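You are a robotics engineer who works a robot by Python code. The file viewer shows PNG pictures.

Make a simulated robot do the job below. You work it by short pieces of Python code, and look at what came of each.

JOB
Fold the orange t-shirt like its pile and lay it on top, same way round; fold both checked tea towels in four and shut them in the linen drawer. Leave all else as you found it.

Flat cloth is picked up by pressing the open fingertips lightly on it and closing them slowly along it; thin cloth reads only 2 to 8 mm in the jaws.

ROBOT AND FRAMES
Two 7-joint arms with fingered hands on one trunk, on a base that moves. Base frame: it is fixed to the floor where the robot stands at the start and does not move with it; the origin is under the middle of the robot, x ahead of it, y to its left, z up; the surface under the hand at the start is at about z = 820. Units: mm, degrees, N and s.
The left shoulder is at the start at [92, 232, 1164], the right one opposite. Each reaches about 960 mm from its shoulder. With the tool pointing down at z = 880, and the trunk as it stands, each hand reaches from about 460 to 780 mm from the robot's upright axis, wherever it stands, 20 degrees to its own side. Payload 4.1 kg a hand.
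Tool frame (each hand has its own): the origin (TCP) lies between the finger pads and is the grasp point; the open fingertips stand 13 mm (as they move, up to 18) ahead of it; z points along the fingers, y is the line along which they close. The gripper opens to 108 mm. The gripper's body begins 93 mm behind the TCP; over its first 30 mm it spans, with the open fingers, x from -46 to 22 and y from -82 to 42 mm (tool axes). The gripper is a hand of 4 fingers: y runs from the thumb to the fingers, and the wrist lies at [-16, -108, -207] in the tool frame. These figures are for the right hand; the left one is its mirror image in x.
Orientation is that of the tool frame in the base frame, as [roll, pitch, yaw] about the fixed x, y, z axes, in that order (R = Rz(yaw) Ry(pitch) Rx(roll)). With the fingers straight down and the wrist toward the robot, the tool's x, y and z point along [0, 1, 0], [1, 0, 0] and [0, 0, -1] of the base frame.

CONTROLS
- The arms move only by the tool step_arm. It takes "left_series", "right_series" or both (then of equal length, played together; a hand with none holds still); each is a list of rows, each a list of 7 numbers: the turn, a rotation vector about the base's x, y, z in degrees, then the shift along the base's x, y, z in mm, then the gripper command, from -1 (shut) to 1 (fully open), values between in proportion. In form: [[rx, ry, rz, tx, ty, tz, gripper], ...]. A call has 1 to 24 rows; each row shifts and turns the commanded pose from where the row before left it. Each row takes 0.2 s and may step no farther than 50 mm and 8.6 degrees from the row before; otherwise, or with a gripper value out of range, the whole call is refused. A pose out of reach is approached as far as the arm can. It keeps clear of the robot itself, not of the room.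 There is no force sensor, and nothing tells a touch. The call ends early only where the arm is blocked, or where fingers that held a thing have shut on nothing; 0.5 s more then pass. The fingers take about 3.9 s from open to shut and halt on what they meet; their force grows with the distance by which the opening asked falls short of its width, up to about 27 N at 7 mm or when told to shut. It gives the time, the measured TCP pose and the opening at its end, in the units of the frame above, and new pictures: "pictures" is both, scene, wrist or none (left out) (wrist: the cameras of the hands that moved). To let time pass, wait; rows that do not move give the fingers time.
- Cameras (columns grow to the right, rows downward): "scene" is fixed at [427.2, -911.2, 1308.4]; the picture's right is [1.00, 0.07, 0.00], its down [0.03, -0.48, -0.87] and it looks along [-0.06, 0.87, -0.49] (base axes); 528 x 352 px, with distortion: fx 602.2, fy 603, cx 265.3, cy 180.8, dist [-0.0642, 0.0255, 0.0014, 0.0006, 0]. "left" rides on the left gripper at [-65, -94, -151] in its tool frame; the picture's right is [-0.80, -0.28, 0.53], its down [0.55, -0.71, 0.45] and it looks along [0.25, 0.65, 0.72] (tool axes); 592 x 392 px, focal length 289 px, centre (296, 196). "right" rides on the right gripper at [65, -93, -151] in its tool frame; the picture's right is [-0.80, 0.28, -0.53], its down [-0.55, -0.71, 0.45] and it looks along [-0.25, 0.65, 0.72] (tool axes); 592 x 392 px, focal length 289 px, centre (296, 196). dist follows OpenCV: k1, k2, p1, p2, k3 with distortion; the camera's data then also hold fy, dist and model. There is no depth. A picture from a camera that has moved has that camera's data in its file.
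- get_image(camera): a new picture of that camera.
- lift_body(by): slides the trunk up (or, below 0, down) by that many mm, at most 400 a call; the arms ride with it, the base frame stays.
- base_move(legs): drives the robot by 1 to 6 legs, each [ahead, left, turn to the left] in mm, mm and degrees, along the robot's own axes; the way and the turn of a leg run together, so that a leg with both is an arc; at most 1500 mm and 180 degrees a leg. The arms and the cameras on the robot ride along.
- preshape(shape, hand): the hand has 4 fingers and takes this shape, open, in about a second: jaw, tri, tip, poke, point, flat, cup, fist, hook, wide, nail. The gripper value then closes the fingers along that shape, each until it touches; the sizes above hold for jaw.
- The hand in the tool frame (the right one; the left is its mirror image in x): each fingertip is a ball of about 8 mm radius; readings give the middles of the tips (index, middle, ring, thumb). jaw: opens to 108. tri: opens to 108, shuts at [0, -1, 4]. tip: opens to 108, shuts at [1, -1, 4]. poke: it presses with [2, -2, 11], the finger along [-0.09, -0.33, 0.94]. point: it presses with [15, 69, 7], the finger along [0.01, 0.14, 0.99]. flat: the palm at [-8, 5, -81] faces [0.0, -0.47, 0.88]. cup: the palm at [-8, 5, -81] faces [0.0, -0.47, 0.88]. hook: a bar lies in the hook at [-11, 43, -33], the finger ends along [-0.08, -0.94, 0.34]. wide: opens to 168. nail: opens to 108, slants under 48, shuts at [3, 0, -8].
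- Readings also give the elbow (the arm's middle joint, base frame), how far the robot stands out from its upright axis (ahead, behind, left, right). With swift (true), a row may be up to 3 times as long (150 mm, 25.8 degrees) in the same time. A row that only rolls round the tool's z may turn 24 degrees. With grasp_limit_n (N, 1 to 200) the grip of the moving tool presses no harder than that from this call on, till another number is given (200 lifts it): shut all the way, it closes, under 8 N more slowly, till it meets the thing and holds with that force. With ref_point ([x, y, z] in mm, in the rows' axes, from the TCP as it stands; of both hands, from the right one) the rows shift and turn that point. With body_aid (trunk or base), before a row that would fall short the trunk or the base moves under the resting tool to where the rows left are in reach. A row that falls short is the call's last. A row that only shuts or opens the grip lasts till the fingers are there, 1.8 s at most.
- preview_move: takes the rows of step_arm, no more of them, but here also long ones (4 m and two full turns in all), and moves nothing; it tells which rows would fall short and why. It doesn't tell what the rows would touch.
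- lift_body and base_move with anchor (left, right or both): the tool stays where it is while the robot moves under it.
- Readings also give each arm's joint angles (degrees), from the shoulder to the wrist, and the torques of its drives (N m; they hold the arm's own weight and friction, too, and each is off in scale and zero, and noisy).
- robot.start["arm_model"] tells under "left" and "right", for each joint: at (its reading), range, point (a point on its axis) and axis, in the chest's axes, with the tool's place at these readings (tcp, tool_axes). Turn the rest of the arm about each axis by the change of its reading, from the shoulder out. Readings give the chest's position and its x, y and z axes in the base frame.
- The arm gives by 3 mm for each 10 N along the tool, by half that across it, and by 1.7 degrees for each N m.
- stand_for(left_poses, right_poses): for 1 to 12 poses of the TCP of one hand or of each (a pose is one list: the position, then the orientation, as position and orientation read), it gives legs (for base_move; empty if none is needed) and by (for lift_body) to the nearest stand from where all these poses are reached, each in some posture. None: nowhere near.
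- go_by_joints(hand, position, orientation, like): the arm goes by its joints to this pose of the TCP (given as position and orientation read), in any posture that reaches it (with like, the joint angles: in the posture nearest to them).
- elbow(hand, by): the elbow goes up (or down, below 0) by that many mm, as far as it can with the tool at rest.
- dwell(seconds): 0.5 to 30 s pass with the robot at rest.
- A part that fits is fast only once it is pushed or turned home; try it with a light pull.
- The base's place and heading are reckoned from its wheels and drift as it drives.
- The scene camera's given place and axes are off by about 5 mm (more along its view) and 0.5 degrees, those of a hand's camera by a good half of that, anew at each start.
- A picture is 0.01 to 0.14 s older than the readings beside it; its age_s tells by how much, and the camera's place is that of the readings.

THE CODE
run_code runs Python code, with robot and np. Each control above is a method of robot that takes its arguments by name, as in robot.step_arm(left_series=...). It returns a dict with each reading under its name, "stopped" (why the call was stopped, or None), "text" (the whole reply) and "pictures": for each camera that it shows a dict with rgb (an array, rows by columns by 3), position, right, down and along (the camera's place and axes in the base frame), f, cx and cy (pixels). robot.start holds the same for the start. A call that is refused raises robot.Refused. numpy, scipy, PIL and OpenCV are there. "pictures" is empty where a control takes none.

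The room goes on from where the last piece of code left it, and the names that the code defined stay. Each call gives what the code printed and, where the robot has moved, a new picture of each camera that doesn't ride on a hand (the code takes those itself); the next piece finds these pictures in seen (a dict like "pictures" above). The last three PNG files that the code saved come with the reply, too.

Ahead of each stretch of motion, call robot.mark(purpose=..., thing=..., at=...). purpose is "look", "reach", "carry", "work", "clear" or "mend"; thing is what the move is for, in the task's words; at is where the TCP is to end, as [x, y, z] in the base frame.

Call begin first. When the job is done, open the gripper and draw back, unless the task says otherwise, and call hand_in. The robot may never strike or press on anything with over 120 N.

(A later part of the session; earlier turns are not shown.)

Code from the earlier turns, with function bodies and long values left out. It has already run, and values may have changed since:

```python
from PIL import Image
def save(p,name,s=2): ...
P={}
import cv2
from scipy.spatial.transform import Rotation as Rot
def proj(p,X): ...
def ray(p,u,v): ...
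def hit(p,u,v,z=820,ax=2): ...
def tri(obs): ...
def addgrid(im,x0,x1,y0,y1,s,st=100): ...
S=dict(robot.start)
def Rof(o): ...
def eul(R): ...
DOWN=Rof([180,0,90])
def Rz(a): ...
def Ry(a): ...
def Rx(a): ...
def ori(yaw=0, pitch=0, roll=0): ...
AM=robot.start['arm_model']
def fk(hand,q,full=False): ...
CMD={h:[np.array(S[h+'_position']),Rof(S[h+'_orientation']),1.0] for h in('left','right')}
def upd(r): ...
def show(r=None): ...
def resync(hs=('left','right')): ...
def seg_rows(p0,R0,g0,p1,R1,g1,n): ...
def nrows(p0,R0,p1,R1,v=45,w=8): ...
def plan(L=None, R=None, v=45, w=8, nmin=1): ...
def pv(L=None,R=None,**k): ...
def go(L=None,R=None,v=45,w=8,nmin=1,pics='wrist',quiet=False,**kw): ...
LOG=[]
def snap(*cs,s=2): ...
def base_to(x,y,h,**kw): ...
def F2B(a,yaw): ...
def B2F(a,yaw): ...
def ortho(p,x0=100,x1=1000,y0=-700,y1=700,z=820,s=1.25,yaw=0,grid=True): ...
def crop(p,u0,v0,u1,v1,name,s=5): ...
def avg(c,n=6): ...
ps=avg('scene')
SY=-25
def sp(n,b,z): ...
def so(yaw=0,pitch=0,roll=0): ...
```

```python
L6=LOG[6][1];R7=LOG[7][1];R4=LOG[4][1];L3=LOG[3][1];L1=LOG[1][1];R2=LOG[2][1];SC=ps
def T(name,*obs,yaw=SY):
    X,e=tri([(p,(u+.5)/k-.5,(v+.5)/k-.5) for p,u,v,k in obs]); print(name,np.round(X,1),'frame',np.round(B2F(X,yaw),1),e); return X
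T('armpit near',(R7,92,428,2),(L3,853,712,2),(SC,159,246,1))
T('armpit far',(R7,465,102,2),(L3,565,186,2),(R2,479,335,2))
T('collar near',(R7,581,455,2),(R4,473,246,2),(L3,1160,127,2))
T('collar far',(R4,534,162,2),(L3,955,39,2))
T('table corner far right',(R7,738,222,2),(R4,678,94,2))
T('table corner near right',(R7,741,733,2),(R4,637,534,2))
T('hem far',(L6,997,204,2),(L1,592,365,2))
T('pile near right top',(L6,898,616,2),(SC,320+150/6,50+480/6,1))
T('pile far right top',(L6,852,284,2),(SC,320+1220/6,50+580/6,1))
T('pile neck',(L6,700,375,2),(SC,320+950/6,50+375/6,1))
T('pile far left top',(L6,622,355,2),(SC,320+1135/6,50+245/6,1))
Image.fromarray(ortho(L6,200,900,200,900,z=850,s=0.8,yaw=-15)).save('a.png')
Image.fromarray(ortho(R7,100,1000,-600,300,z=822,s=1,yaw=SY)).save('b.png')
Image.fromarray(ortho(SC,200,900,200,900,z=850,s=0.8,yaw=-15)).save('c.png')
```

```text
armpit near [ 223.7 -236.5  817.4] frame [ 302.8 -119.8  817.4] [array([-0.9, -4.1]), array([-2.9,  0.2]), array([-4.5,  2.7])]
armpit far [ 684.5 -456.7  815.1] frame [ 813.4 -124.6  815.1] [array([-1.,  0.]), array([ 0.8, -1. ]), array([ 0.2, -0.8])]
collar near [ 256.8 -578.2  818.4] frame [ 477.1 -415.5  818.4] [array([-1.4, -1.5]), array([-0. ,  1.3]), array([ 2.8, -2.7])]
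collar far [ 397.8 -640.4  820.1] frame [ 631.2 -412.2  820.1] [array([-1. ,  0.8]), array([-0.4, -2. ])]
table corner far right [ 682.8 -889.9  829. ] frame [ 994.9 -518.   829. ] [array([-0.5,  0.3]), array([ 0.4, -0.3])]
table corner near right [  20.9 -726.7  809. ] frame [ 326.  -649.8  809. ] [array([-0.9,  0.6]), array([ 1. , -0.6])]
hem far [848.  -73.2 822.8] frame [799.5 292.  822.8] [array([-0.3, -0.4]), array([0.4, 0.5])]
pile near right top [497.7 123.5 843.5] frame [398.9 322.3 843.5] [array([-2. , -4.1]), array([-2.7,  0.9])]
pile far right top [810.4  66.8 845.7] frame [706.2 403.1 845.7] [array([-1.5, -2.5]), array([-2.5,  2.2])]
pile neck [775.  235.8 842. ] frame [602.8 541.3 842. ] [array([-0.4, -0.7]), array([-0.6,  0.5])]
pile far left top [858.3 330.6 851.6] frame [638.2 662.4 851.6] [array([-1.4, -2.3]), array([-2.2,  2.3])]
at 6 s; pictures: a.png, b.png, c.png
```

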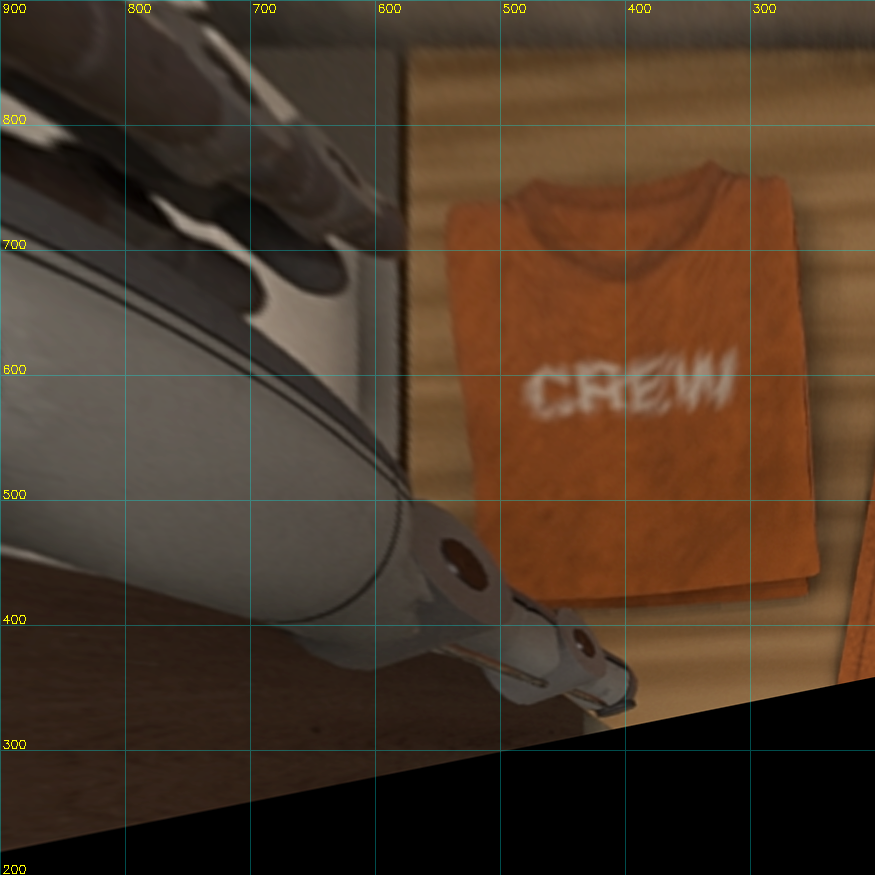

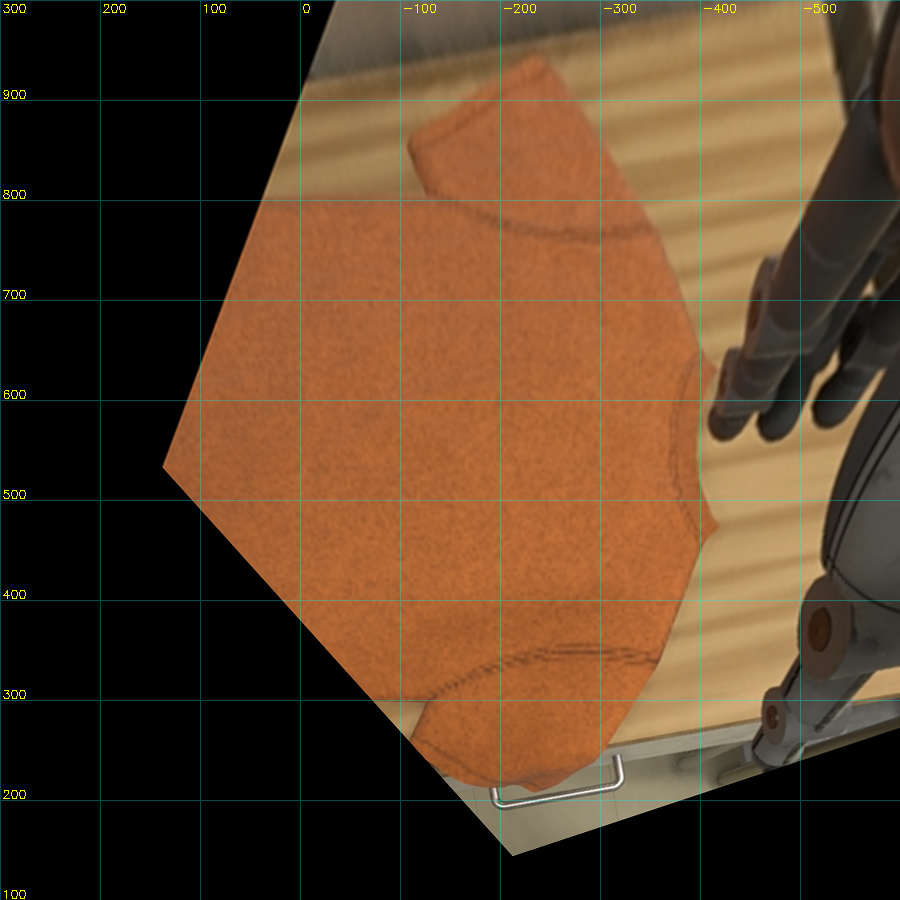

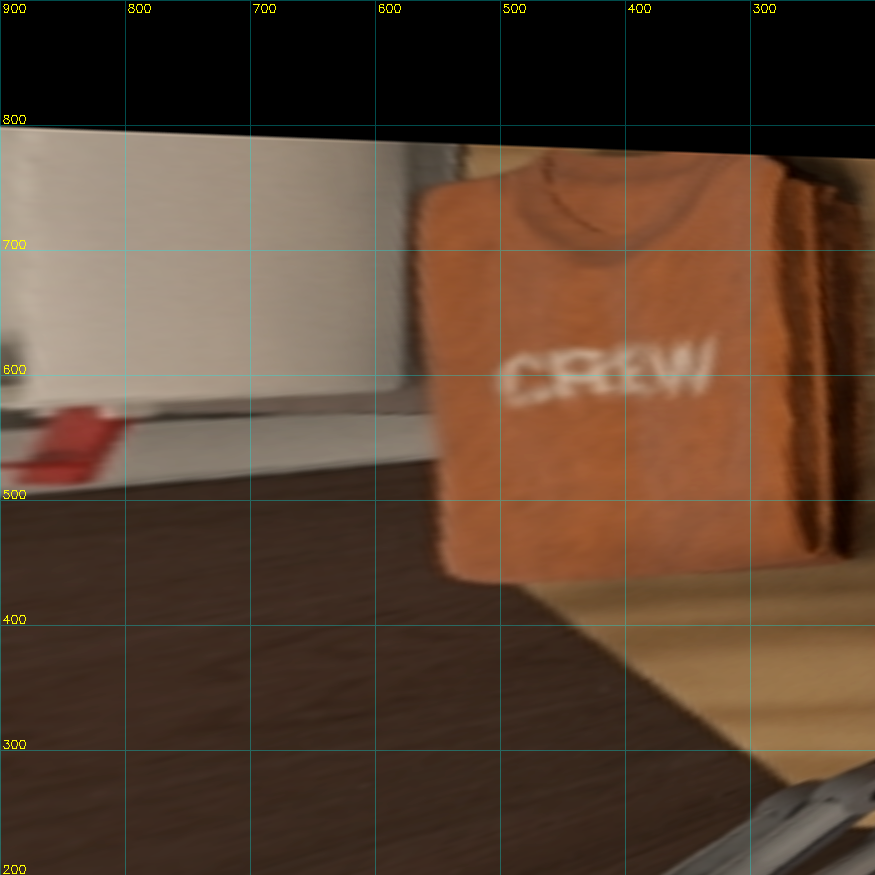

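```python
from scipy.optimize import least_squares
def chestT(base=None,cz=None):
    b=S['robot x, y, heading'] if base is None else base
    cz=S['chest position'][2] if cz is None else cz
    Rb=Rz(b[2]); return np.array([b[0],b[1],0])+Rb.apply([7,-2,cz-5]),Rb
def ik(hand,pos,R,q0,base=None,cz=None,margin=4):
    c,Rb=chestT(base,cz); p=Rb.inv().apply(np.array(pos)-c); A=(Rb.inv()*R).as_matrix()
    rg=np.array(AM[hand]['range']); lo=rg[:,0]+margin; hi=rg[:,1]-margin
    q0=np.clip(q0,lo+.01,hi-.01); mid=rg.mean(1); half=(rg[:,1]-rg[:,0])/2
    def f(q):
        T_,A_=fk(hand,q)
        return np.r_[T_-p, 200*Rot.from_matrix(A_@A.T).as_rotvec(), 0.004*(q-q0), 0.5*((q-mid)/half)**3]
    s=least_squares(f,q0,bounds=(lo,hi),max_nfev=60)
    e=f(s.x); T_,A_,pts,_=fk(hand,s.x,True)
    return s.x,np.linalg.norm(e[:3]),np.degrees(np.linalg.norm(e[3:6])/200),c+Rb.apply(pts[3])
def ikpath(hand,poses,base=None,cz=None,q=None,fy=SY):
    q=np.array(S[hand+'_joint angles']) if q is None else q
    for p_,R_ in poses:
        q,e,a,el=ik(hand,p_,R_,q,base,cz); print(hand,np.round(B2F(p_,fy)),'q',np.round(q),'err %.1f %.1f'%(e,a),'elb',np.round(B2F(el,fy)))
    return q
def sbase(n,b,h): 
    p_=sp(n,b,0); return [p_[0],p_[1],h]
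def st(yaw,tilt): # tilt>0: fingertips lean toward +n
    return Rz(SY)*Ry(-tilt)*Rz(yaw)*DOWN
for bn in(-277,-170):
    print(bn)
    ikpath('right',[(sp(255,-200,835),st(90,0)),(sp(416,-200,980),st(90,-10)),(sp(577,-200,845),st(90,-20))],sbase(bn,0,-25))
    ikpath('left',[(sp(325,270,835),st(-90,0)),(sp(416,270,920),st(-90,-15)),(sp(507,270,845),st(-90,-35))],sbase(bn,0,-25))
print([np.round(B2F(hit(L6,u/2,v/2,822),SY)) for u,v in[(997,204),(965,490),(937,780)]])
print([np.round(B2F(hit(SC,u,v,822),SY)) for u,v in[(297,135),(159,246)]])
```

```text
-277
right [ 255. -200.  835.] q [-62. 143.  46. 127. 130. -12. -54.] err 64.7 11.5 elb [ 1.000e+00 -4.910e+02  1.327e+03]
right [ 416. -200.  980.] q [-62. 143.  62. 102. 150. -36. -62.] err 94.2 24.1 elb [ 1.000e+00 -4.860e+02  1.334e+03]
right [ 577. -200.  845.] q [-62. 143.  52. 108. 131. -14. -46.] err 251.4 46.4 elb [ 1.00e+00 -4.89e+02  1.33e+03]
left [325. 270. 835.] q [ 106.   54. -143.   85. -160.  -44. -121.] err 10.5 7.9 elb [ 130.  414. 1289.]
left [416. 270. 920.] q [  88.   27. -143.    6. -160. -108.  -88.] err 14.3 6.1 elb [ 197.  289. 1137.]
left [507. 270. 845.] q [  84.   25. -143.    6. -160.  -96.  -82.] err 59.2 19.4 elb [ 195.  283. 1104.]
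-170
right [ 255. -200.  835.] q [-62. 143.  40. 138. 118.  -8. -44.] err 24.6 4.4 elb [ 107. -493. 1325.]
right [ 416. -200.  980.] q [-62. 143.  63. 105. 154. -44. -62.] err 43.6 12.4 elb [ 108. -486. 1334.]
right [ 577. -200.  845.] q [-62. 143.  52. 109. 144. -21. -58.] err 186.8 37.5 elb [ 108. -489. 1330.]
left [325. 270. 835.] q [ 109.   65. -143.  108. -160.  -27. -129.] err 22.9 10.4 elb [ 186.  473. 1306.]
left [416. 270. 920.] q [ 108.   51. -143.   72. -160.  -72. -102.] err 19.1 14.5 elb [ 243.  398. 1297.]
left [507. 270. 845.] q [  82.   24. -143.    6. -160. -109.  -81.] err 14.0 5.2 elb [ 299.  286. 1086.]
[array([798., 291., 822.]), array([499., 293., 822.]), array([311., 293., 822.])]
[array([313., 307., 822.]), array([ 309., -116.,  822.])]
at 6 s; pictures: none, as the robot has not moved
```

```python
import time
def _rod(a,t):
    K=np.array([[0,-a[2],a[1]],[a[2],0,-a[0]],[-a[1],a[0],0]]); return np.eye(3)+np.sin(t)*K+(1-np.cos(t))*K@K
_M={h:dict(ax=np.array(AM[h]['axis'])/np.linalg.norm(AM[h]['axis'],axis=1)[:,None],pt=np.array(AM[h]['point']),at=np.array(AM[h]['at']),tcp=np.array(AM[h]['tcp']),A=Rot.from_matrix(np.array(AM[h]['tool_axes']).T).as_matrix(),rg=np.array(AM[h]['range'])) for h in('left','right')}
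def fk(hand,q,full=False):
    m=_M[hand]; R=np.eye(3); t=np.zeros(3); pts=np.zeros((7,3));axs=np.zeros((7,3)); dq=np.radians(np.array(q)-m['at'])
    for i in range(7):
        a=m['ax'][i];p=m['pt'][i]; pts[i]=R@p+t;axs[i]=R@a
        Ri=_rod(a,dq[i]); t=R@(p-Ri@p)+t; R=R@Ri
    T_=R@m['tcp']+t; A=R@m['A']
    return (T_,A,pts,axs) if full else (T_,A)
def ik(hand,pos,R,q0,base=None,cz=None,margin=3,it=60,center=0.0):
    c,Rb=chestT(base,cz); p=Rb.inv().apply(np.array(pos)-c); A=(Rb.inv()*R).as_matrix()
    rg=_M[hand]['rg']; lo=rg[:,0]+margin; hi=rg[:,1]-margin; q=np.clip(np.array(q0,float),lo,hi); mid=rg.mean(1); half=(hi-lo)/2
    for k in range(it):
        T_,A_,pts,axs=fk(hand,q,True)
        e=np.r_[p-T_,250*Rot.from_matrix(A@A_.T).as_rotvec()]
        if np.linalg.norm(e)<0.3 and (k>8 or center==0): break
        J=np.vstack([np.cross(axs,T_-pts).T,250*axs.T]); free=np.ones(7,bool)
        for _ in range(3):
            Jf=J*free; Ji=Jf.T@np.linalg.inv(Jf@Jf.T+200*np.eye(6)); dq=np.degrees(Ji@e)
            if center and k<it-10: dq+=(np.eye(7)-Ji@Jf)@(-center*((q-mid)/half)**5*free)
            bad=((q<=lo+1e-6)&(dq<0))|((q>=hi-1e-6)&(dq>0))
            if not bad.any(): break
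            free&=~bad
        dq*=min(1,20/max(1e-9,np.abs(dq).max())); q=np.clip(q+dq,lo,hi)
    T_,A_,pts,axs=fk(hand,q,True)
    return q,np.linalg.norm(p-T_),np.degrees(Rot.from_matrix(A@A_.T).magnitude()),c+Rb.apply(pts[3])
def sols(hand,pos,R,base=None,cz=None,n=25,fy=SY,pr=True):
    rng=np.random.default_rng(0); rg=_M[hand]['rg']; out=[]
    for i in range(n):
        q,e,a,el=ik(hand,pos,R,rng.uniform(rg[:,0],rg[:,1]),base,cz,center=4)
        if e<2 and a<1 and all(np.abs(q-o[0]).max()>25 for o in out): out.append((q,el))
    if pr:
        for q,el in out: print('   ',np.round(q).astype(int),'elb',np.round(B2F(el,fy)).astype(int))
    return out
np.set_printoptions(suppress=True,linewidth=150)
t0=time.time()
for yaw in(0,45,90):
  for nb in (255,577):
    print('right',yaw,nb); sols('right',sp(nb,-200,835),st(yaw,0),sbase(-200,0,-25))
for yaw in(0,-45,-90):
  for nb in (325,507):
    print('left',yaw,nb); sols('left',sp(nb,270,835),st(yaw,0),sbase(-200,0,-25))
print(time.time()-t0)
```

```text
right 0 255
    [  22   47  -19  139 -146  102 -130] elb [  36 -500  903]
    [   9  -16   -8  141  -21 -112   -6] elb [ -42 -127  779]
right 0 577
    [107 -13 141  69 -77 -38 -49] elb [ 228  -42 1190]
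    [  49   31  -19   74 -149   77 -158] elb [ 191 -382  956]
    [  65   46  -59   71 -126   60 -139] elb [ 215 -430 1075]
    [  82   49  -91   70 -110   45 -129] elb [ 233 -415 1165]
    [104 -19 139  91 131  46 103] elb [ 213  -17 1154]
    [ 51  36 -44  88  33 -75  49] elb [ 190 -399  969]
    [ 68  49 -78  91  46 -58  70] elb [ 213 -439 1088]
    [ 44   3   0  81   0 -86  12] elb [ 171 -223  883]
    [ 104   42 -140   90   47  -23  111] elb [ 245 -349 1265]
    [ 58 -20  60  87 152  79 142] elb [173 -85 934]
right 45 255
    [  12   35    1  127 -124   94  168] elb [ -14 -453  837]
    [ 115  -17  144  127  -55  -91 -138] elb [ 200   -5 1216]
    [  28   69  -34  127 -113   59 -169] elb [  26 -577 1027]
    [  55   80  -68  127 -114   41 -156] elb [  63 -579 1140]
    [  99   76 -142  137   -7  -25   98] elb [ 113 -530 1264]
right 45 577
    [ 74  50 -87  58 -59  39 142] elb [ 222 -432 1120]
    [102   0 142  56 -74 -64 -91] elb [ 263 -125 1189]
    [  49   22    3   58 -136   81  137] elb [ 198 -337  939]
    [ 106   34 -144   63 -161  -25  -69] elb [ 259 -295 1263]
    [ 101   42 -127   73  155  -19  -37] elb [ 249 -349 1250]
    [101  -5 141  79 119  70  66] elb [ 255  -98 1166]
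    [ 66  49 -67  81  82 -47  -2] elb [ 208 -444 1081]
    [ 47  18  -6  76  42 -86 -24] elb [ 193 -308  920]
    [  97   45 -138   71   15   19   99] elb [ 242 -382 1226]
    [ 82 -14 104  76 141  87  82] elb [ 234  -88 1050]
    [ 86 -11  97  60 -41 -83 -80] elb [ 245  -92 1086]
right 90 255
    [ 43  71 -55 111 -75  56 126] elb [  67 -569 1071]
    [ 112  -14  143  111  -78  -97 -164] elb [ 216  -27 1210]
    [ 78  79 -96 135  99 -31 -32] elb [  97 -556 1205]
    [  89   76 -121  116  -40   25   99] elb [ 117 -537 1230]
    [ 22  52 -20 133  86 -84 -29] elb [  29 -524  928]
    [110 -19 144 134 103 103  -5] elb [ 203   -4 1186]
right 90 577
    [ 77  32 -99  19 -26  77  79] elb [ 261 -325 1085]
    [  87   13  136   12  -81  -87 -102] elb [ 277 -241 1118]
    [  70   25  -20   12 -105   88   81] elb [ 262 -305 1067]
    [  91   23 -144   20 -161  -76  -99] elb [ 278 -256 1145]
    [ 79  36 -76  42 128 -72 -78] elb [ 261 -343 1121]
    [ 90   9 138  45  99  90  51] elb [ 277 -205 1129]
    [ 64  24 -18  44  73 -93 -72] elb [ 250 -309 1027]
    [  83   33 -128   27    2   72   74] elb [ 264 -332 1116]
    [ 83   5 113  43 122  99  55] elb [ 270 -199 1082]
    [  85   11  105   14  -50  -91 -101] elb [ 277 -234 1115]
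left 0 325
    [  98   75 -138  136   13  -51  119] elb [ 119  527 1260]
    [ 116  -16  143  124  -45  -66 -101] elb [ 200    7 1224]
    [  16   40   -1  126 -146   98 -154] elb [  8 476 862]
    [  40   73  -44  125 -133   72 -118] elb [  56  577 1074]
    [ 17  47 -27 137  25 -94  53] elb [  5 503 887]
    [ 38  73 -61 139  28 -74  81] elb [  44  579 1060]
left 0 507
    [110 -10 140  87 -62 -47 -73] elb [ 231   55 1212]
    [  37   38  -11   91 -147   83 -160] elb [128 440 920]
    [  55   59  -52   88 -126   63 -138] elb [ 151  508 1065]
    [  79   63  -89   87 -116   46 -124] elb [ 177  494 1176]
    [105 -17 141 106 139  56  88] elb [ 216   22 1160]
    [ 38  43 -34 104  32 -81  46] elb [125 459 934]
    [ 56  61 -67 106  42 -63  68] elb [ 145  514 1067]
    [ 34  11  -1  99   8 -94  12] elb [125 287 843]
    [ 103   57 -138  104   32  -28  114] elb [ 198  439 1272]
    [ 52 -20  63 103 157  88 132] elb [155  92 906]
left -45 325
    [  88   82 -116  111  -79   16  169] elb [  81  560 1235]
    [ 112   -2  143  111  -64  -83 -136] elb [ 243   92 1241]
    [  16   37    6  111 -119   92  155] elb [  8 464 853]
    [105 -13 144 131 128  96  30] elb [ 229   44 1175]
    [ 14  38  -6 131  56 -92  -3] elb [ -3 466 850]
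    [ 20  66 -28 132  62 -63  12] elb [ -2 575 992]
    [ 100   80 -141  123    2   -8   88] elb [  90  545 1266]
left -45 507
    [ 67  64 -81  74 -66  38 146] elb [ 159  512 1123]
    [ 105    2  141   73  -71  -71 -107] elb [ 263  135 1211]
    [  38   32    2   74 -126   86  141] elb [141 410 909]
    [ 109   47 -144   80 -161  -19  -79] elb [ 224  374 1297]
    [ 105   54 -133   90  156  -12  -43] elb [ 209  415 1284]
    [103  -3 143  95 120  78  52] elb [ 257  107 1185]
    [ 52  60 -53  97  77 -53  -2] elb [ 137  517 1052]
    [ 37  27  -5  93  50 -91 -21] elb [137 380 886]
    [  97   60 -137   87   10   14   94] elb [ 191  462 1245]
    [ 83 -14 110  93 139  97  68] elb [ 235   86 1057]
    [ 91 -10 110  76 -48 -89 -97] elb [ 250   95 1114]
left -90 325
    [ 45  72 -56  95 -64  62 109] elb [  72  569 1078]
    [ 108    0  143   94  -86  -93 -159] elb [ 254  113 1221]
    [ 30  57 -24  93 -83  82 115] elb [ 58 538 972]
    [ 63  79 -74 117 115 -48 -52] elb [  82  570 1161]
    [  80   77 -110  100  -35   41   89] elb [ 105  552 1203]
    [108  -3 142 117  94  96  -1] elb [ 249   96 1215]
    [ 28  58 -21 117  95 -82 -43] elb [ 48 544 973]
left -90 507
    [ 68  52 -78  50 -47  71  88] elb [ 203  456 1092]
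    [  97   10  142   46  -88  -91 -126] elb [ 277  199 1174]
    [  52   37  -17   46 -100   95   94] elb [197 409 989]
    [ 80  55 -88  69 137 -61 -76] elb [ 211  451 1163]
    [ 98   7 141  73  94  92  30] elb [ 275  181 1175]
    [ 62  52 -54  72 111 -74 -65] elb [ 192  465 1074]
    [ 49  35 -16  72  80 -98 -63] elb [188 405 969]
    [  87   52 -125   58   -6   59   71] elb [ 221  435 1181]
2.2975311279296875
at 6 s; pictures: none, as the robot has not moved
```

```python
def gv(w): return float(np.clip(2*w/108-1,-1,1))
def gbj(hand,pos,R,like):
    r=upd(robot.go_by_joints(hand=hand,position=[float(x) for x in pos],orientation=[float(x) for x in eul(R)],like=[float(x) for x in like]))
    if r['stopped']: print(r['text']); resync([hand])
    else: CMD[hand][0]=np.array(pos,float);CMD[hand][1]=R
    return r
bs=sbase(-190,0,-25)
qL=ikpath('left',[(sp(330,243,960),st(-70,0))],bs,q=np.array([50,70,-60,110,95,-55,-30]))
ikpath('left',[(sp(330,243,835),st(-70,0)),(sp(412,243,920),st(-70,-10)),(sp(494,243,845),st(-70,-25))],bs,q=qL)
qR=ikpath('right',[(sp(270,-203,960),st(75,0))],bs,q=np.array([60,75,-75,130,90,-45,-20]))
ikpath('right',[(sp(260,-203,835),st(75,0)),(sp(412,-203,985),st(75,-5)),(sp(564,-203,845),st(75,-15))],bs,q=qR)
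```

```text
left [330. 243. 960.] q [ 57.  84. -50. 130. 103. -54. -13.] err 0.0 0.0 elb [  58.  586. 1171.]
left [330. 243. 835.] q [ 46.  78. -58. 128.  87. -45. -14.] err 0.0 0.0 elb [  64.  583. 1108.]
left [412. 243. 920.] q [ 63.  69. -56. 106. 110. -65. -22.] err 0.1 0.0 elb [ 139.  539. 1135.]
left [494. 243. 845.] q [ 68.  47. -60.  63. 115. -82. -37.] err 0.0 0.0 elb [ 231.  428. 1090.]
right [ 270. -203.  960.] q [ 57.  85. -51. 141.  99. -51.  -7.] err 0.2 0.0 elb [  53. -587. 1179.]
right [ 260. -203.  835.] q [ 37.  76. -52. 140.  77. -49.  -7.] err 0.2 0.0 elb [  45. -587. 1080.]
right [ 412. -203.  985.] q [ 65.  67. -48. 109. 108. -69. -20.] err 0.0 0.0 elb [ 154. -526. 1142.]
right [ 564. -203.  845.] q [ 72.  34. -55.  43. 108. -83. -52.] err 0.1 0.0 elb [ 266. -346. 1087.]
at 6 s; pictures: none, as the robot has not moved
```

```python
robot.mark(purpose='reach',thing='orange t-shirt',at=list(sp(330,243,835)))
r=base_to(*bs)
r=gbj('left',sp(330,243,960),st(-70,0),qL); show()
robot.mark(purpose='reach',thing='orange t-shirt',at=list(sp(260,-203,835)))
r=gbj('right',sp(275,-203,960),st(75,0),qR); show()
snap('left','right')
```

```text
leg [87.1 -0.8  0.4]
t 7.6 stopped: None base [-173.9, 79.6, -25.1] chest z 1140.7
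  left [513.7, 127.9, 1131.1] [170.2, 0.1, 105.3] w 107.6 q [102.4, 79.2, -77.0, 108.5, -112.4, 96.7, -93.4] elb [311.0, 435.0, 1311.0]
  right [183.3, -446.9, 1080.8] [-179.9, 0.0, 65.4] w 107.8 q [-20.4, 134.5, 22.6, 131.5, 81.9, -39.6, 70.5] elb [-250.0, -445.0, 1398.0]
t 12.1 stopped: None base [-174.1, 79.7, -25.1] chest z 1140.4
  left [401.1, 80.9, 959.5] [-179.9, -0.1, -4.9] w 107.8 q [56.0, 83.0, -49.3, 129.8, 101.5, -54.3, -12.5] elb [297.0, 508.0, 1171.0]
  right [184.0, -446.9, 1080.5] [-179.9, 0.0, 65.4] w 107.8 q [-20.5, 134.7, 22.7, 131.4, 82.0, -39.4, 70.4] elb [-249.0, -445.0, 1399.0]
t 15.8 stopped: None base [-174.1, 79.7, -25.1] chest z 1140.7
  left [401.9, 80.8, 959.9] [-179.9, -0.2, -4.9] w 107.8 q [55.6, 82.8, -48.7, 129.7, 101.4, -54.5, -12.6] elb [297.0, 508.0, 1170.0]
  right [163.8, -299.9, 959.7] [-180.0, -0.1, 139.9] w 107.8 q [56.2, 83.7, -49.7, 139.7, 98.7, -52.5, -7.2] elb [-201.0, -553.0, 1174.0]
LOG 8 left
LOG 9 right
at 16 s; pictures: scene, left.png, right.png
```

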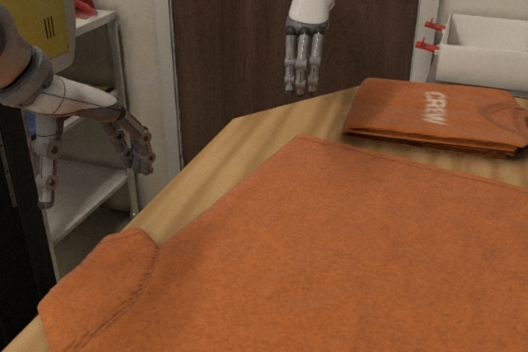

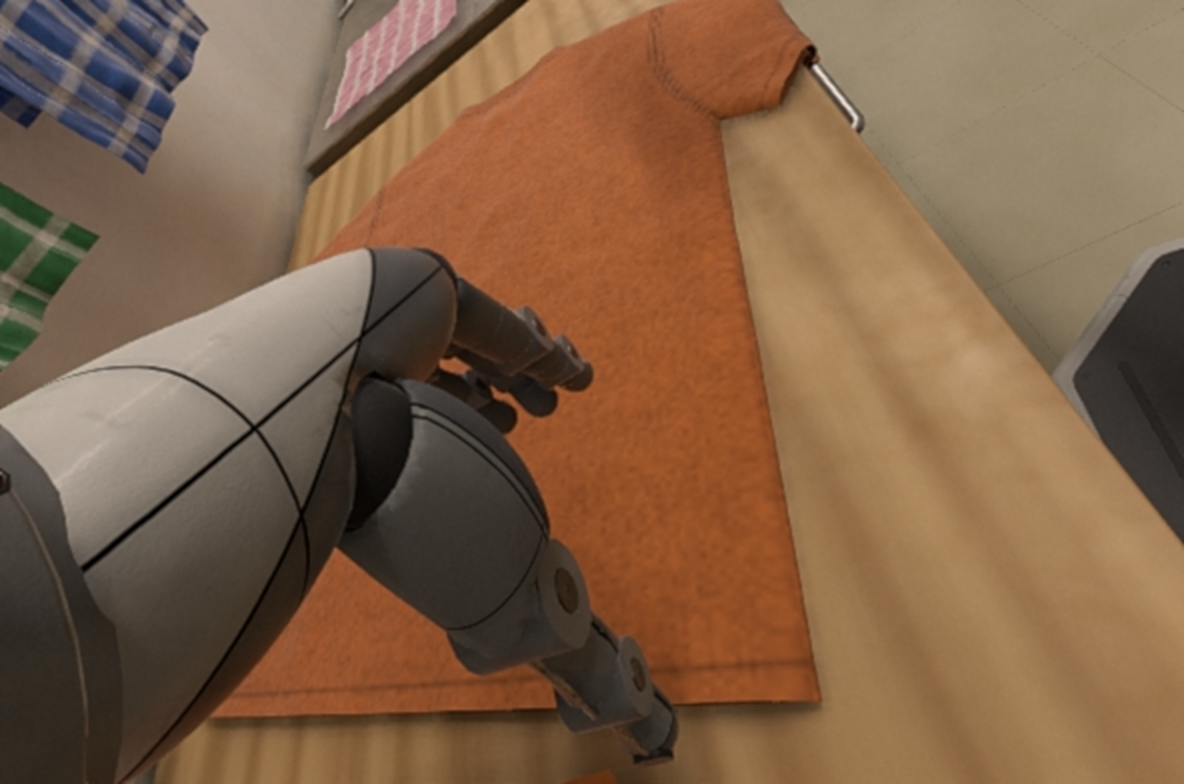

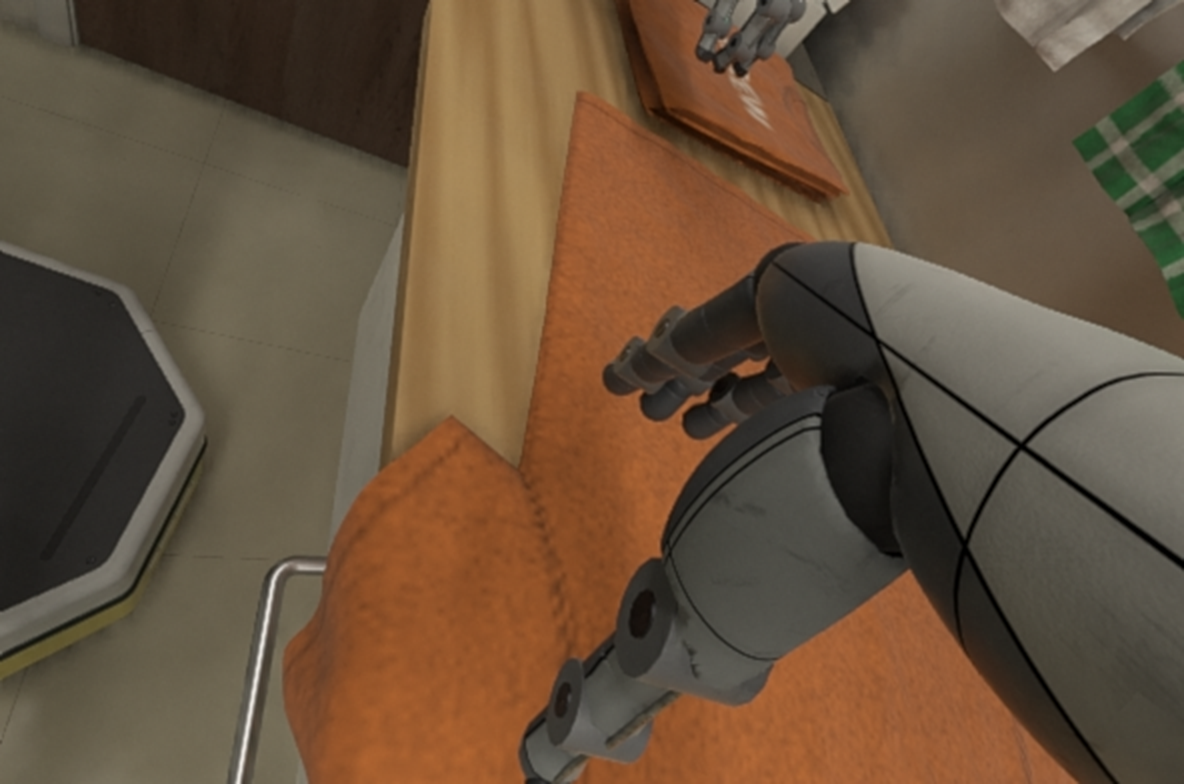

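```python
L8=LOG[8][1];R9=LOG[9][1]
T('hem near',(L8,820,701,2),(R9,578,91,2))
T('armpit',(L8,721,120,2),(R9,520,468,2))
T('sleeve low corner',(L8,780,105,2),(R9,452,416,2))
def H(p,pts,z=822,yaw=SY,k=2):
    o=[B2F(hit(p,(u+.5)/k-.5,(v+.5)/k-.5,z),yaw) for u,v in pts]; print([tuple(np.round(x[:2]).astype(int).tolist()) for x in o]); return o
H(L8,[(820,701),(721,120),(780,105),(215,717)])
H(R9,[(578,91),(520,468),(452,416),(391,455),(428,20)])
a=ortho(L8,150,650,-400,400,z=822,s=0.8,yaw=SY);b=ortho(R9,150,650,-400,400,z=822,s=0.8,yaw=SY)
Image.fromarray(np.vstack([a,b])).save('a.png')
# scene camera check against fingertips
def tips(h): return np.array(S[h+'_position'])+Rof(S[h+'_orientation']).apply(np.array(S[h+'_fingertips']))
snap('scene'); im=np.array(Image.open('scene.png'))
for h in('left','right'):
    for uv in proj(P['scene'],tips(h)): cv2.circle(im,tuple(int(x) for x in (uv+.5)*2),3,(0,255,0),-1)
Image.fromarray(im).save('scene.png')
```

```text
hem near [399.8 134.7 826.1] frame [305.4 291.  826.1] [array([-2.5, -0.2]), array([-0.9, -0.4])]
armpit [ 224.7 -239.5  820.2] frame [ 304.8 -122.1  820.2] [array([-2. ,  0.3]), array([-2.5, -0.6])]
sleeve low corner [ 191.2 -203.3  820.2] frame [ 259.2 -103.5  820.2] [array([-1.5,  0.4]), array([-1.7, -0.6])]
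[(304, 291), (301, -118), (257, -100), (782, 290)]
[(309, 300), (307, -123), (261, -104), (234, -139), (162, 260)]
LOG 10 scene
at 16 s; pictures: a.png, scene.png
```

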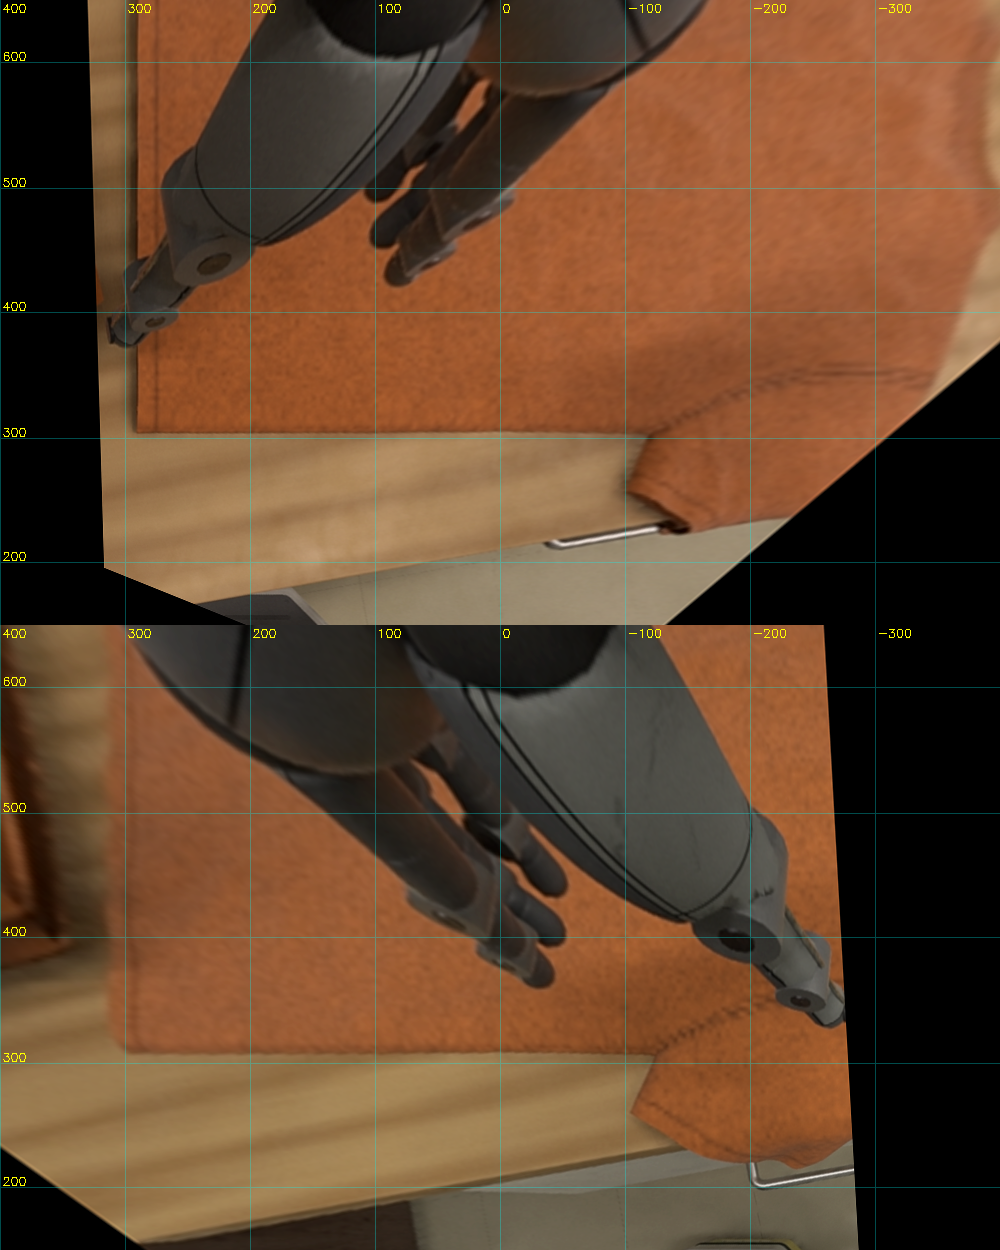

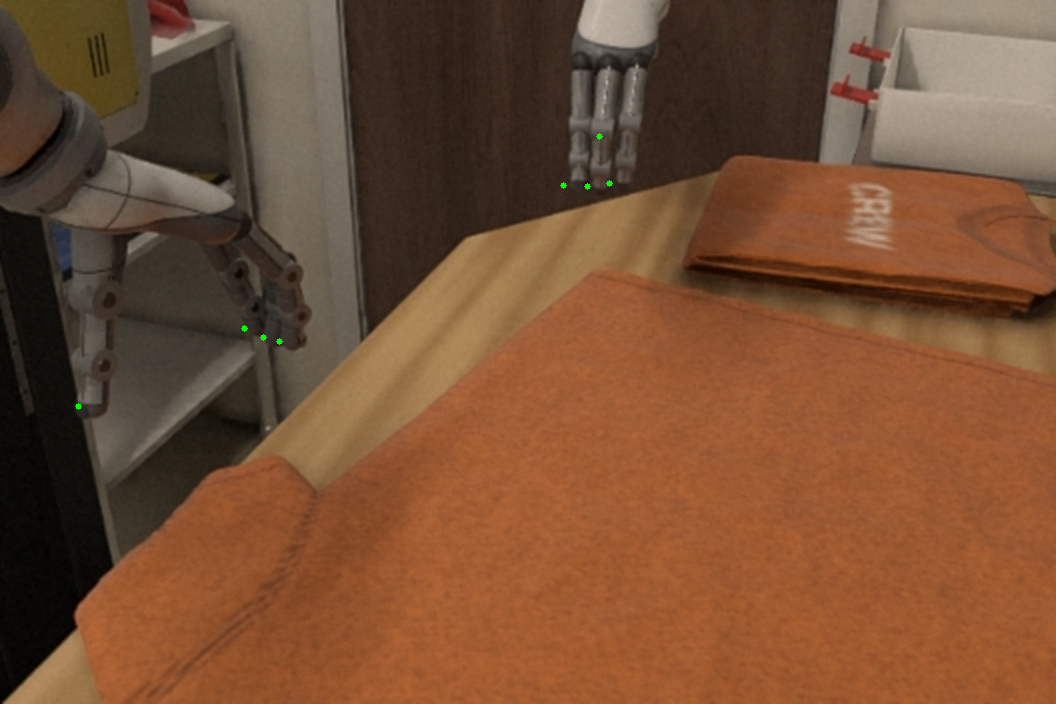

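```python
def fixsc(p):
    p=dict(p); p['cx']=265.3+7.3; p['cy']=180.8-2.3; return p
def st_(hs=('left','right'),yaw=SY):
    for h in hs:
        print(h,'t',S['time_s'],'pos',np.round(B2F(S[h+'_position'],yaw),1),'cmd z %.1f'%CMD[h][0][2],'w',S[h+'_grip_width'],'tipz',np.round(tips(h)[:,2]-8,1),'tq',S[h+'_joint torques'])
g=gv(62)
r=go(L=[(sp(330,240,900),None,g),(sp(330,240,852),None,g)],R=[(sp(262,-203,900),None,g),(sp(262,-203,852),None,g)],v=[20,12],pics='none',quiet=True)
st_(); print(S['left_fingertips'],S['right_fingertips'])
```

```text
left t 17.8 pos [330.2 239.4 851.2] cmd z 852.0 w 61.8 tipz [838.6 839.3 843.  840. ] tq [15.55, 14.33, 12.41, 2.0, -0.62, 0.78, -0.01]
right t 17.8 pos [ 261.9 -203.2  851.6] cmd z 852.0 w 61.4 tipz [838.9 839.9 843.4 840.8] tq [18.33, 9.53, 5.92, 2.08, -0.95, 0.57, 0.18]
[[-8.0, 38.9, 4.5], [10.3, 39.4, 3.8], [28.3, 39.9, 0.1], [3.7, -38.8, 3.3]] [[8.7, 38.2, 4.7], [-9.7, 38.7, 3.7], [-26.8, 40.1, 0.2], [-3.8, -39.4, 2.8]]
at 18 s; pictures: scene
```

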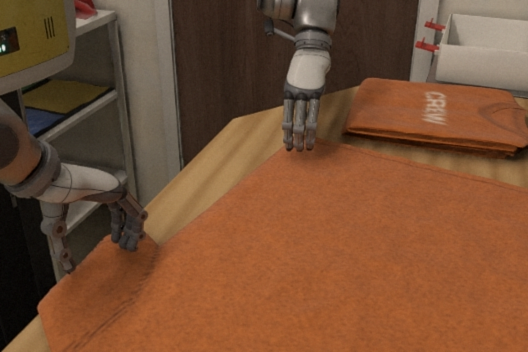

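```python
def dz(z,hs=('left','right'),g=None,v=10,**k):
    a={('L' if h=='left' else 'R'):[([*CMD[h][0][:2],z],None,g)] for h in hs}
    return go(**a,v=v,pics='none',quiet=True,**k)
for z in(839,835,832):
    dz(z); st_(); print(S['left_fingertips'],S['right_fingertips'])
```

```text
left t 18.7 pos [329.6 240.1 838.4] cmd z 839.0 w 62.0 tipz [825.8 826.5 830.2 827.2] tq [15.83, 14.3, 12.2, 2.14, -0.67, 0.79, -0.01]
right t 18.7 pos [ 262.  -202.9  838.5] cmd z 839.0 w 61.4 tipz [825.8 826.8 830.3 827.7] tq [18.14, 9.63, 6.28, 2.37, -0.88, 0.53, 0.12]
[[-8.0, 38.9, 4.5], [10.3, 39.4, 3.8], [28.3, 39.9, 0.1], [3.7, -38.8, 3.3]] [[8.7, 38.2, 4.7], [-9.7, 38.7, 3.7], [-26.8, 40.1, 0.2], [-3.8, -39.4, 2.8]]
left t 19.4 pos [330.  239.6 835.3] cmd z 835.0 w 62.0 tipz [822.7 823.4 827.2 824.1] tq [15.17, 13.27, 12.04, 1.55, -0.5, 0.75, -0.01]
right t 19.4 pos [ 261.6 -203.   835.5] cmd z 835.0 w 61.4 tipz [822.8 823.8 827.3 824.7] tq [17.89, 9.79, 5.86, 2.36, -1.0, 0.42, 0.18]
[[-8.0, 38.9, 4.5], [10.3, 39.4, 3.8], [28.3, 39.9, 0.1], [3.7, -38.8, 3.3]] [[8.7, 38.2, 4.7], [-9.7, 38.7, 3.7], [-26.8, 40.1, 0.2], [-3.8, -39.4, 2.8]]
left t 19.9 pos [329.7 239.7 834.4] cmd z 832.0 w 62.0 tipz [821.9 822.7 826.5 823. ] tq [13.56, 12.58, 10.7, 1.8, -0.38, 0.41, -0.1]
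right t 19.9 pos [ 262.  -203.   833.9] cmd z 832.0 w 61.4 tipz [822.  822.3 825.8 823. ] tq [15.72, 9.83, 5.2, 1.4, -0.61, 0.13, 0.01]
[[-8.0, 38.9, 4.5], [10.3, 39.4, 3.8], [28.3, 39.9, 0.1], [3.7, -38.8, 3.3]] [[8.2, 37.7, 4.0], [-9.7, 38.7, 3.7], [-26.8, 40.1, 0.2], [-3.8, -39.4, 2.8]]
at 20 s; pictures: scene
```

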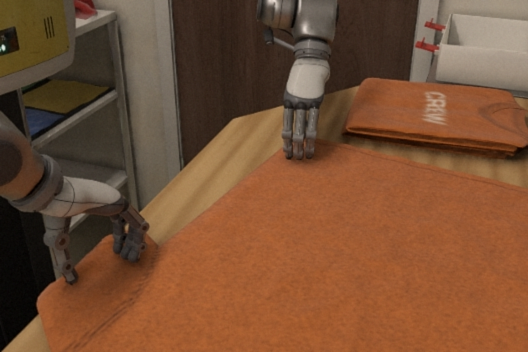

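```python
def pinch(hs,comp=1.0,rate=5.0,hold=4,dzz=0,**kw):
    w0={h:(CMD[h][2]+1)*54 for h in hs}; n=int(np.ceil(max(w0.values())/rate)); rows={}
    for h in hs:
        c=comp[h] if isinstance(comp,dict) else comp
        y=CMD[h][1].apply([0,1,0]); y[2]=0; y/=np.linalg.norm(y); d=y*c*max(0,w0[h]-4)/2+[0,0,dzz]
        rows[h]=[[0,0,0,*map(float,d/n),gv(w0[h]*(1-(i+1)/n))] for i in range(n)]+[[0,0,0,0,0,0,-1]]*min(hold,24-n)
        CMD[h][0]=CMD[h][0]+d; CMD[h][2]=-1
    r=upd(robot.step_arm(**{h+'_series':rows[h] for h in hs},**kw))
    if r['stopped']: print('STOPPED',r['stopped'])
    return r
robot.mark(purpose='work',thing='orange t-shirt',at=list(sp(494,212,850)))
pinch(['left','right'],hold=2); st_()
dz(865,v=10); st_()
snap('left','right')
```

```text
left t 23.4 pos [340.2 212.4 834.8] cmd z 832.0 w 0.0 tipz [821.3 821.7 825.7 821.5] tq [13.14, 11.87, 9.52, 1.82, -0.54, 0.21, -0.14]
right t 23.4 pos [ 269.2 -175.3  833.3] cmd z 832.0 w 9.9 tipz [821.7 822.7 823.9 825.2] tq [18.5, 9.67, 5.67, 2.33, -0.81, 0.28, 0.06]
left t 24.7 pos [339.9 213.1 864.9] cmd z 865.0 w 0.0 tipz [852.2 853.4 856.8 853.8] tq [17.22, 12.37, 12.26, 2.14, -0.62, 0.61, -0.06]
right t 24.7 pos [ 269.5 -174.7  865.3] cmd z 865.0 w 6.4 tipz [853.7 853.3 857.3 857.2] tq [19.48, 9.15, 6.04, 1.88, -0.85, 0.45, 0.05]
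LOG 11 left
LOG 12 right
at 25 s; pictures: scene, left.png, right.png
```

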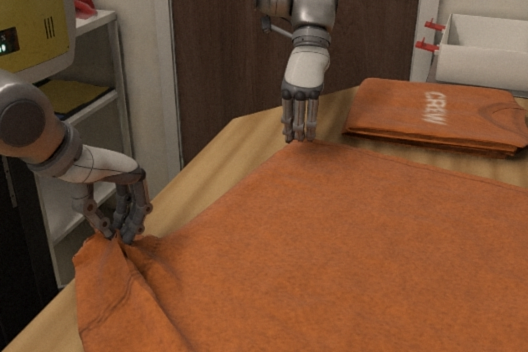

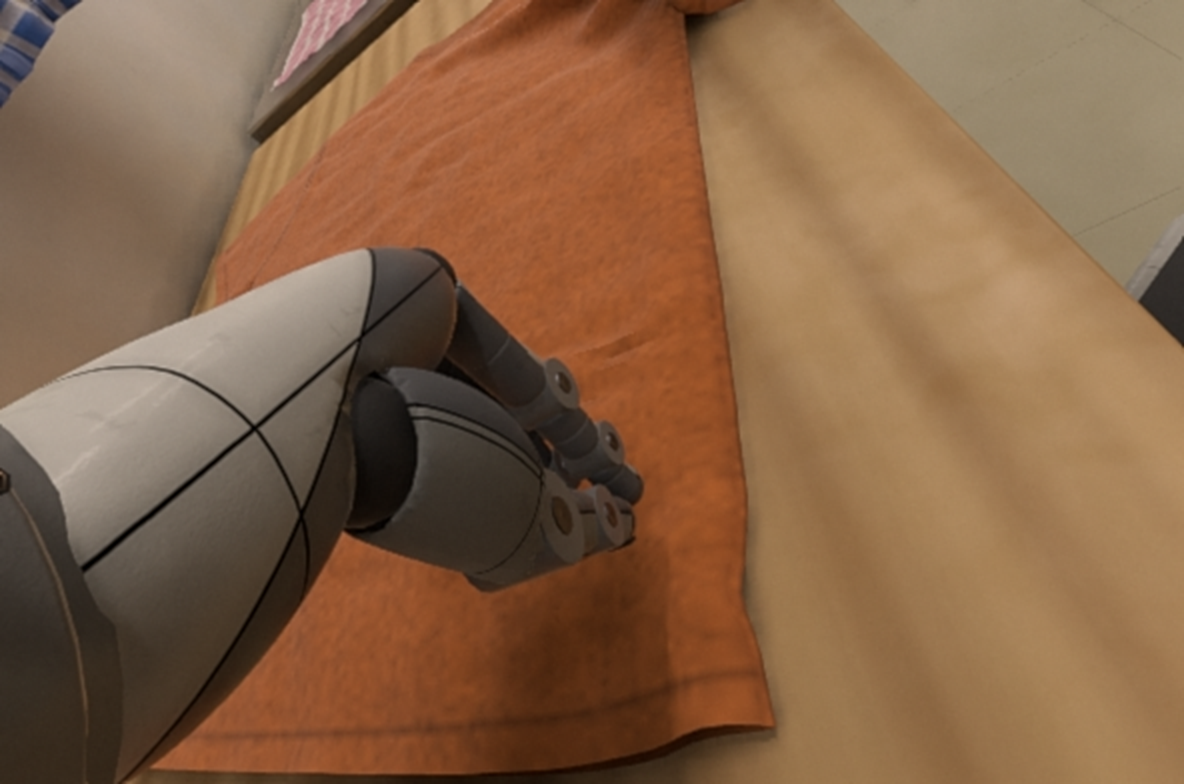

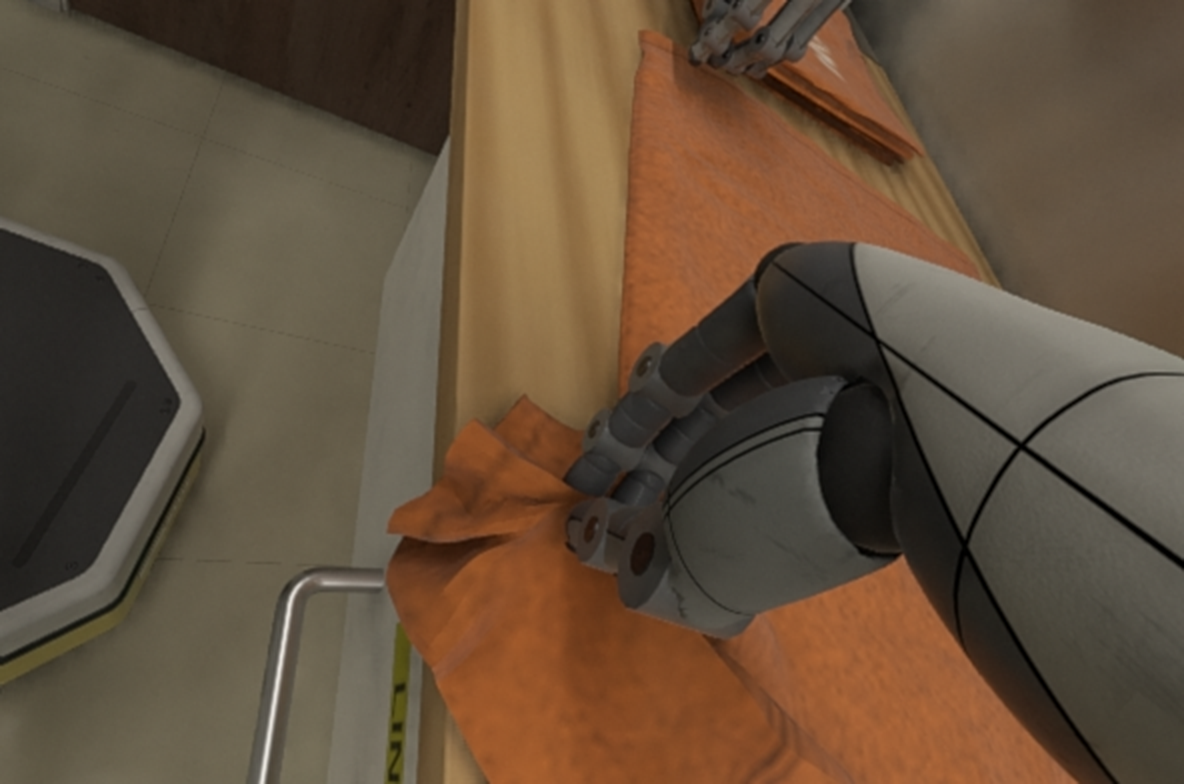

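```python
show(); print(S['left_fingertips'],S['right_fingertips'])
L11=LOG[11][1];R12=LOG[12][1]
H(L11,[(775,725),(745,600),(745,500),(690,40),(500,770),(160,768)])
a=ortho(L11,250,550,-50,350,z=822,s=0.4,yaw=SY)
Image.fromarray(a).save('a.png')
crop(avg('scene'),240,90,380,200,'c.png',7)
```

```text
t 24.7 stopped: None base [-174.1, 79.7, -25.1] chest z 1140.7
  left [398.1, 49.5, 864.9] [-179.9, -0.1, -4.9] w 0.0 q [48.5, 73.5, -54.7, 127.8, 84.9, -50.3, -8.7] elb [313.0, 483.0, 1103.0]
  right [170.4, -272.2, 865.3] [-180.0, 0.0, 139.9] w 6.4 q [46.6, 74.6, -56.6, 139.8, 77.2, -49.7, -1.1] elb [-178.0, -550.0, 1100.0]
[[-8.3, 7.0, 4.7], [10.2, 1.8, 3.5], [26.3, 3.7, 0.1], [-2.2, -3.8, 3.1]] [[8.3, 12.2, 3.6], [-9.4, 12.0, 4.0], [-26.7, 6.6, 0.0], [1.8, -2.3, 0.1]]
[(306, 272), (310, 236), (305, 203), (299, -98), (409, 285), (651, 289)]
at 25 s; pictures: a.png, c.png
```

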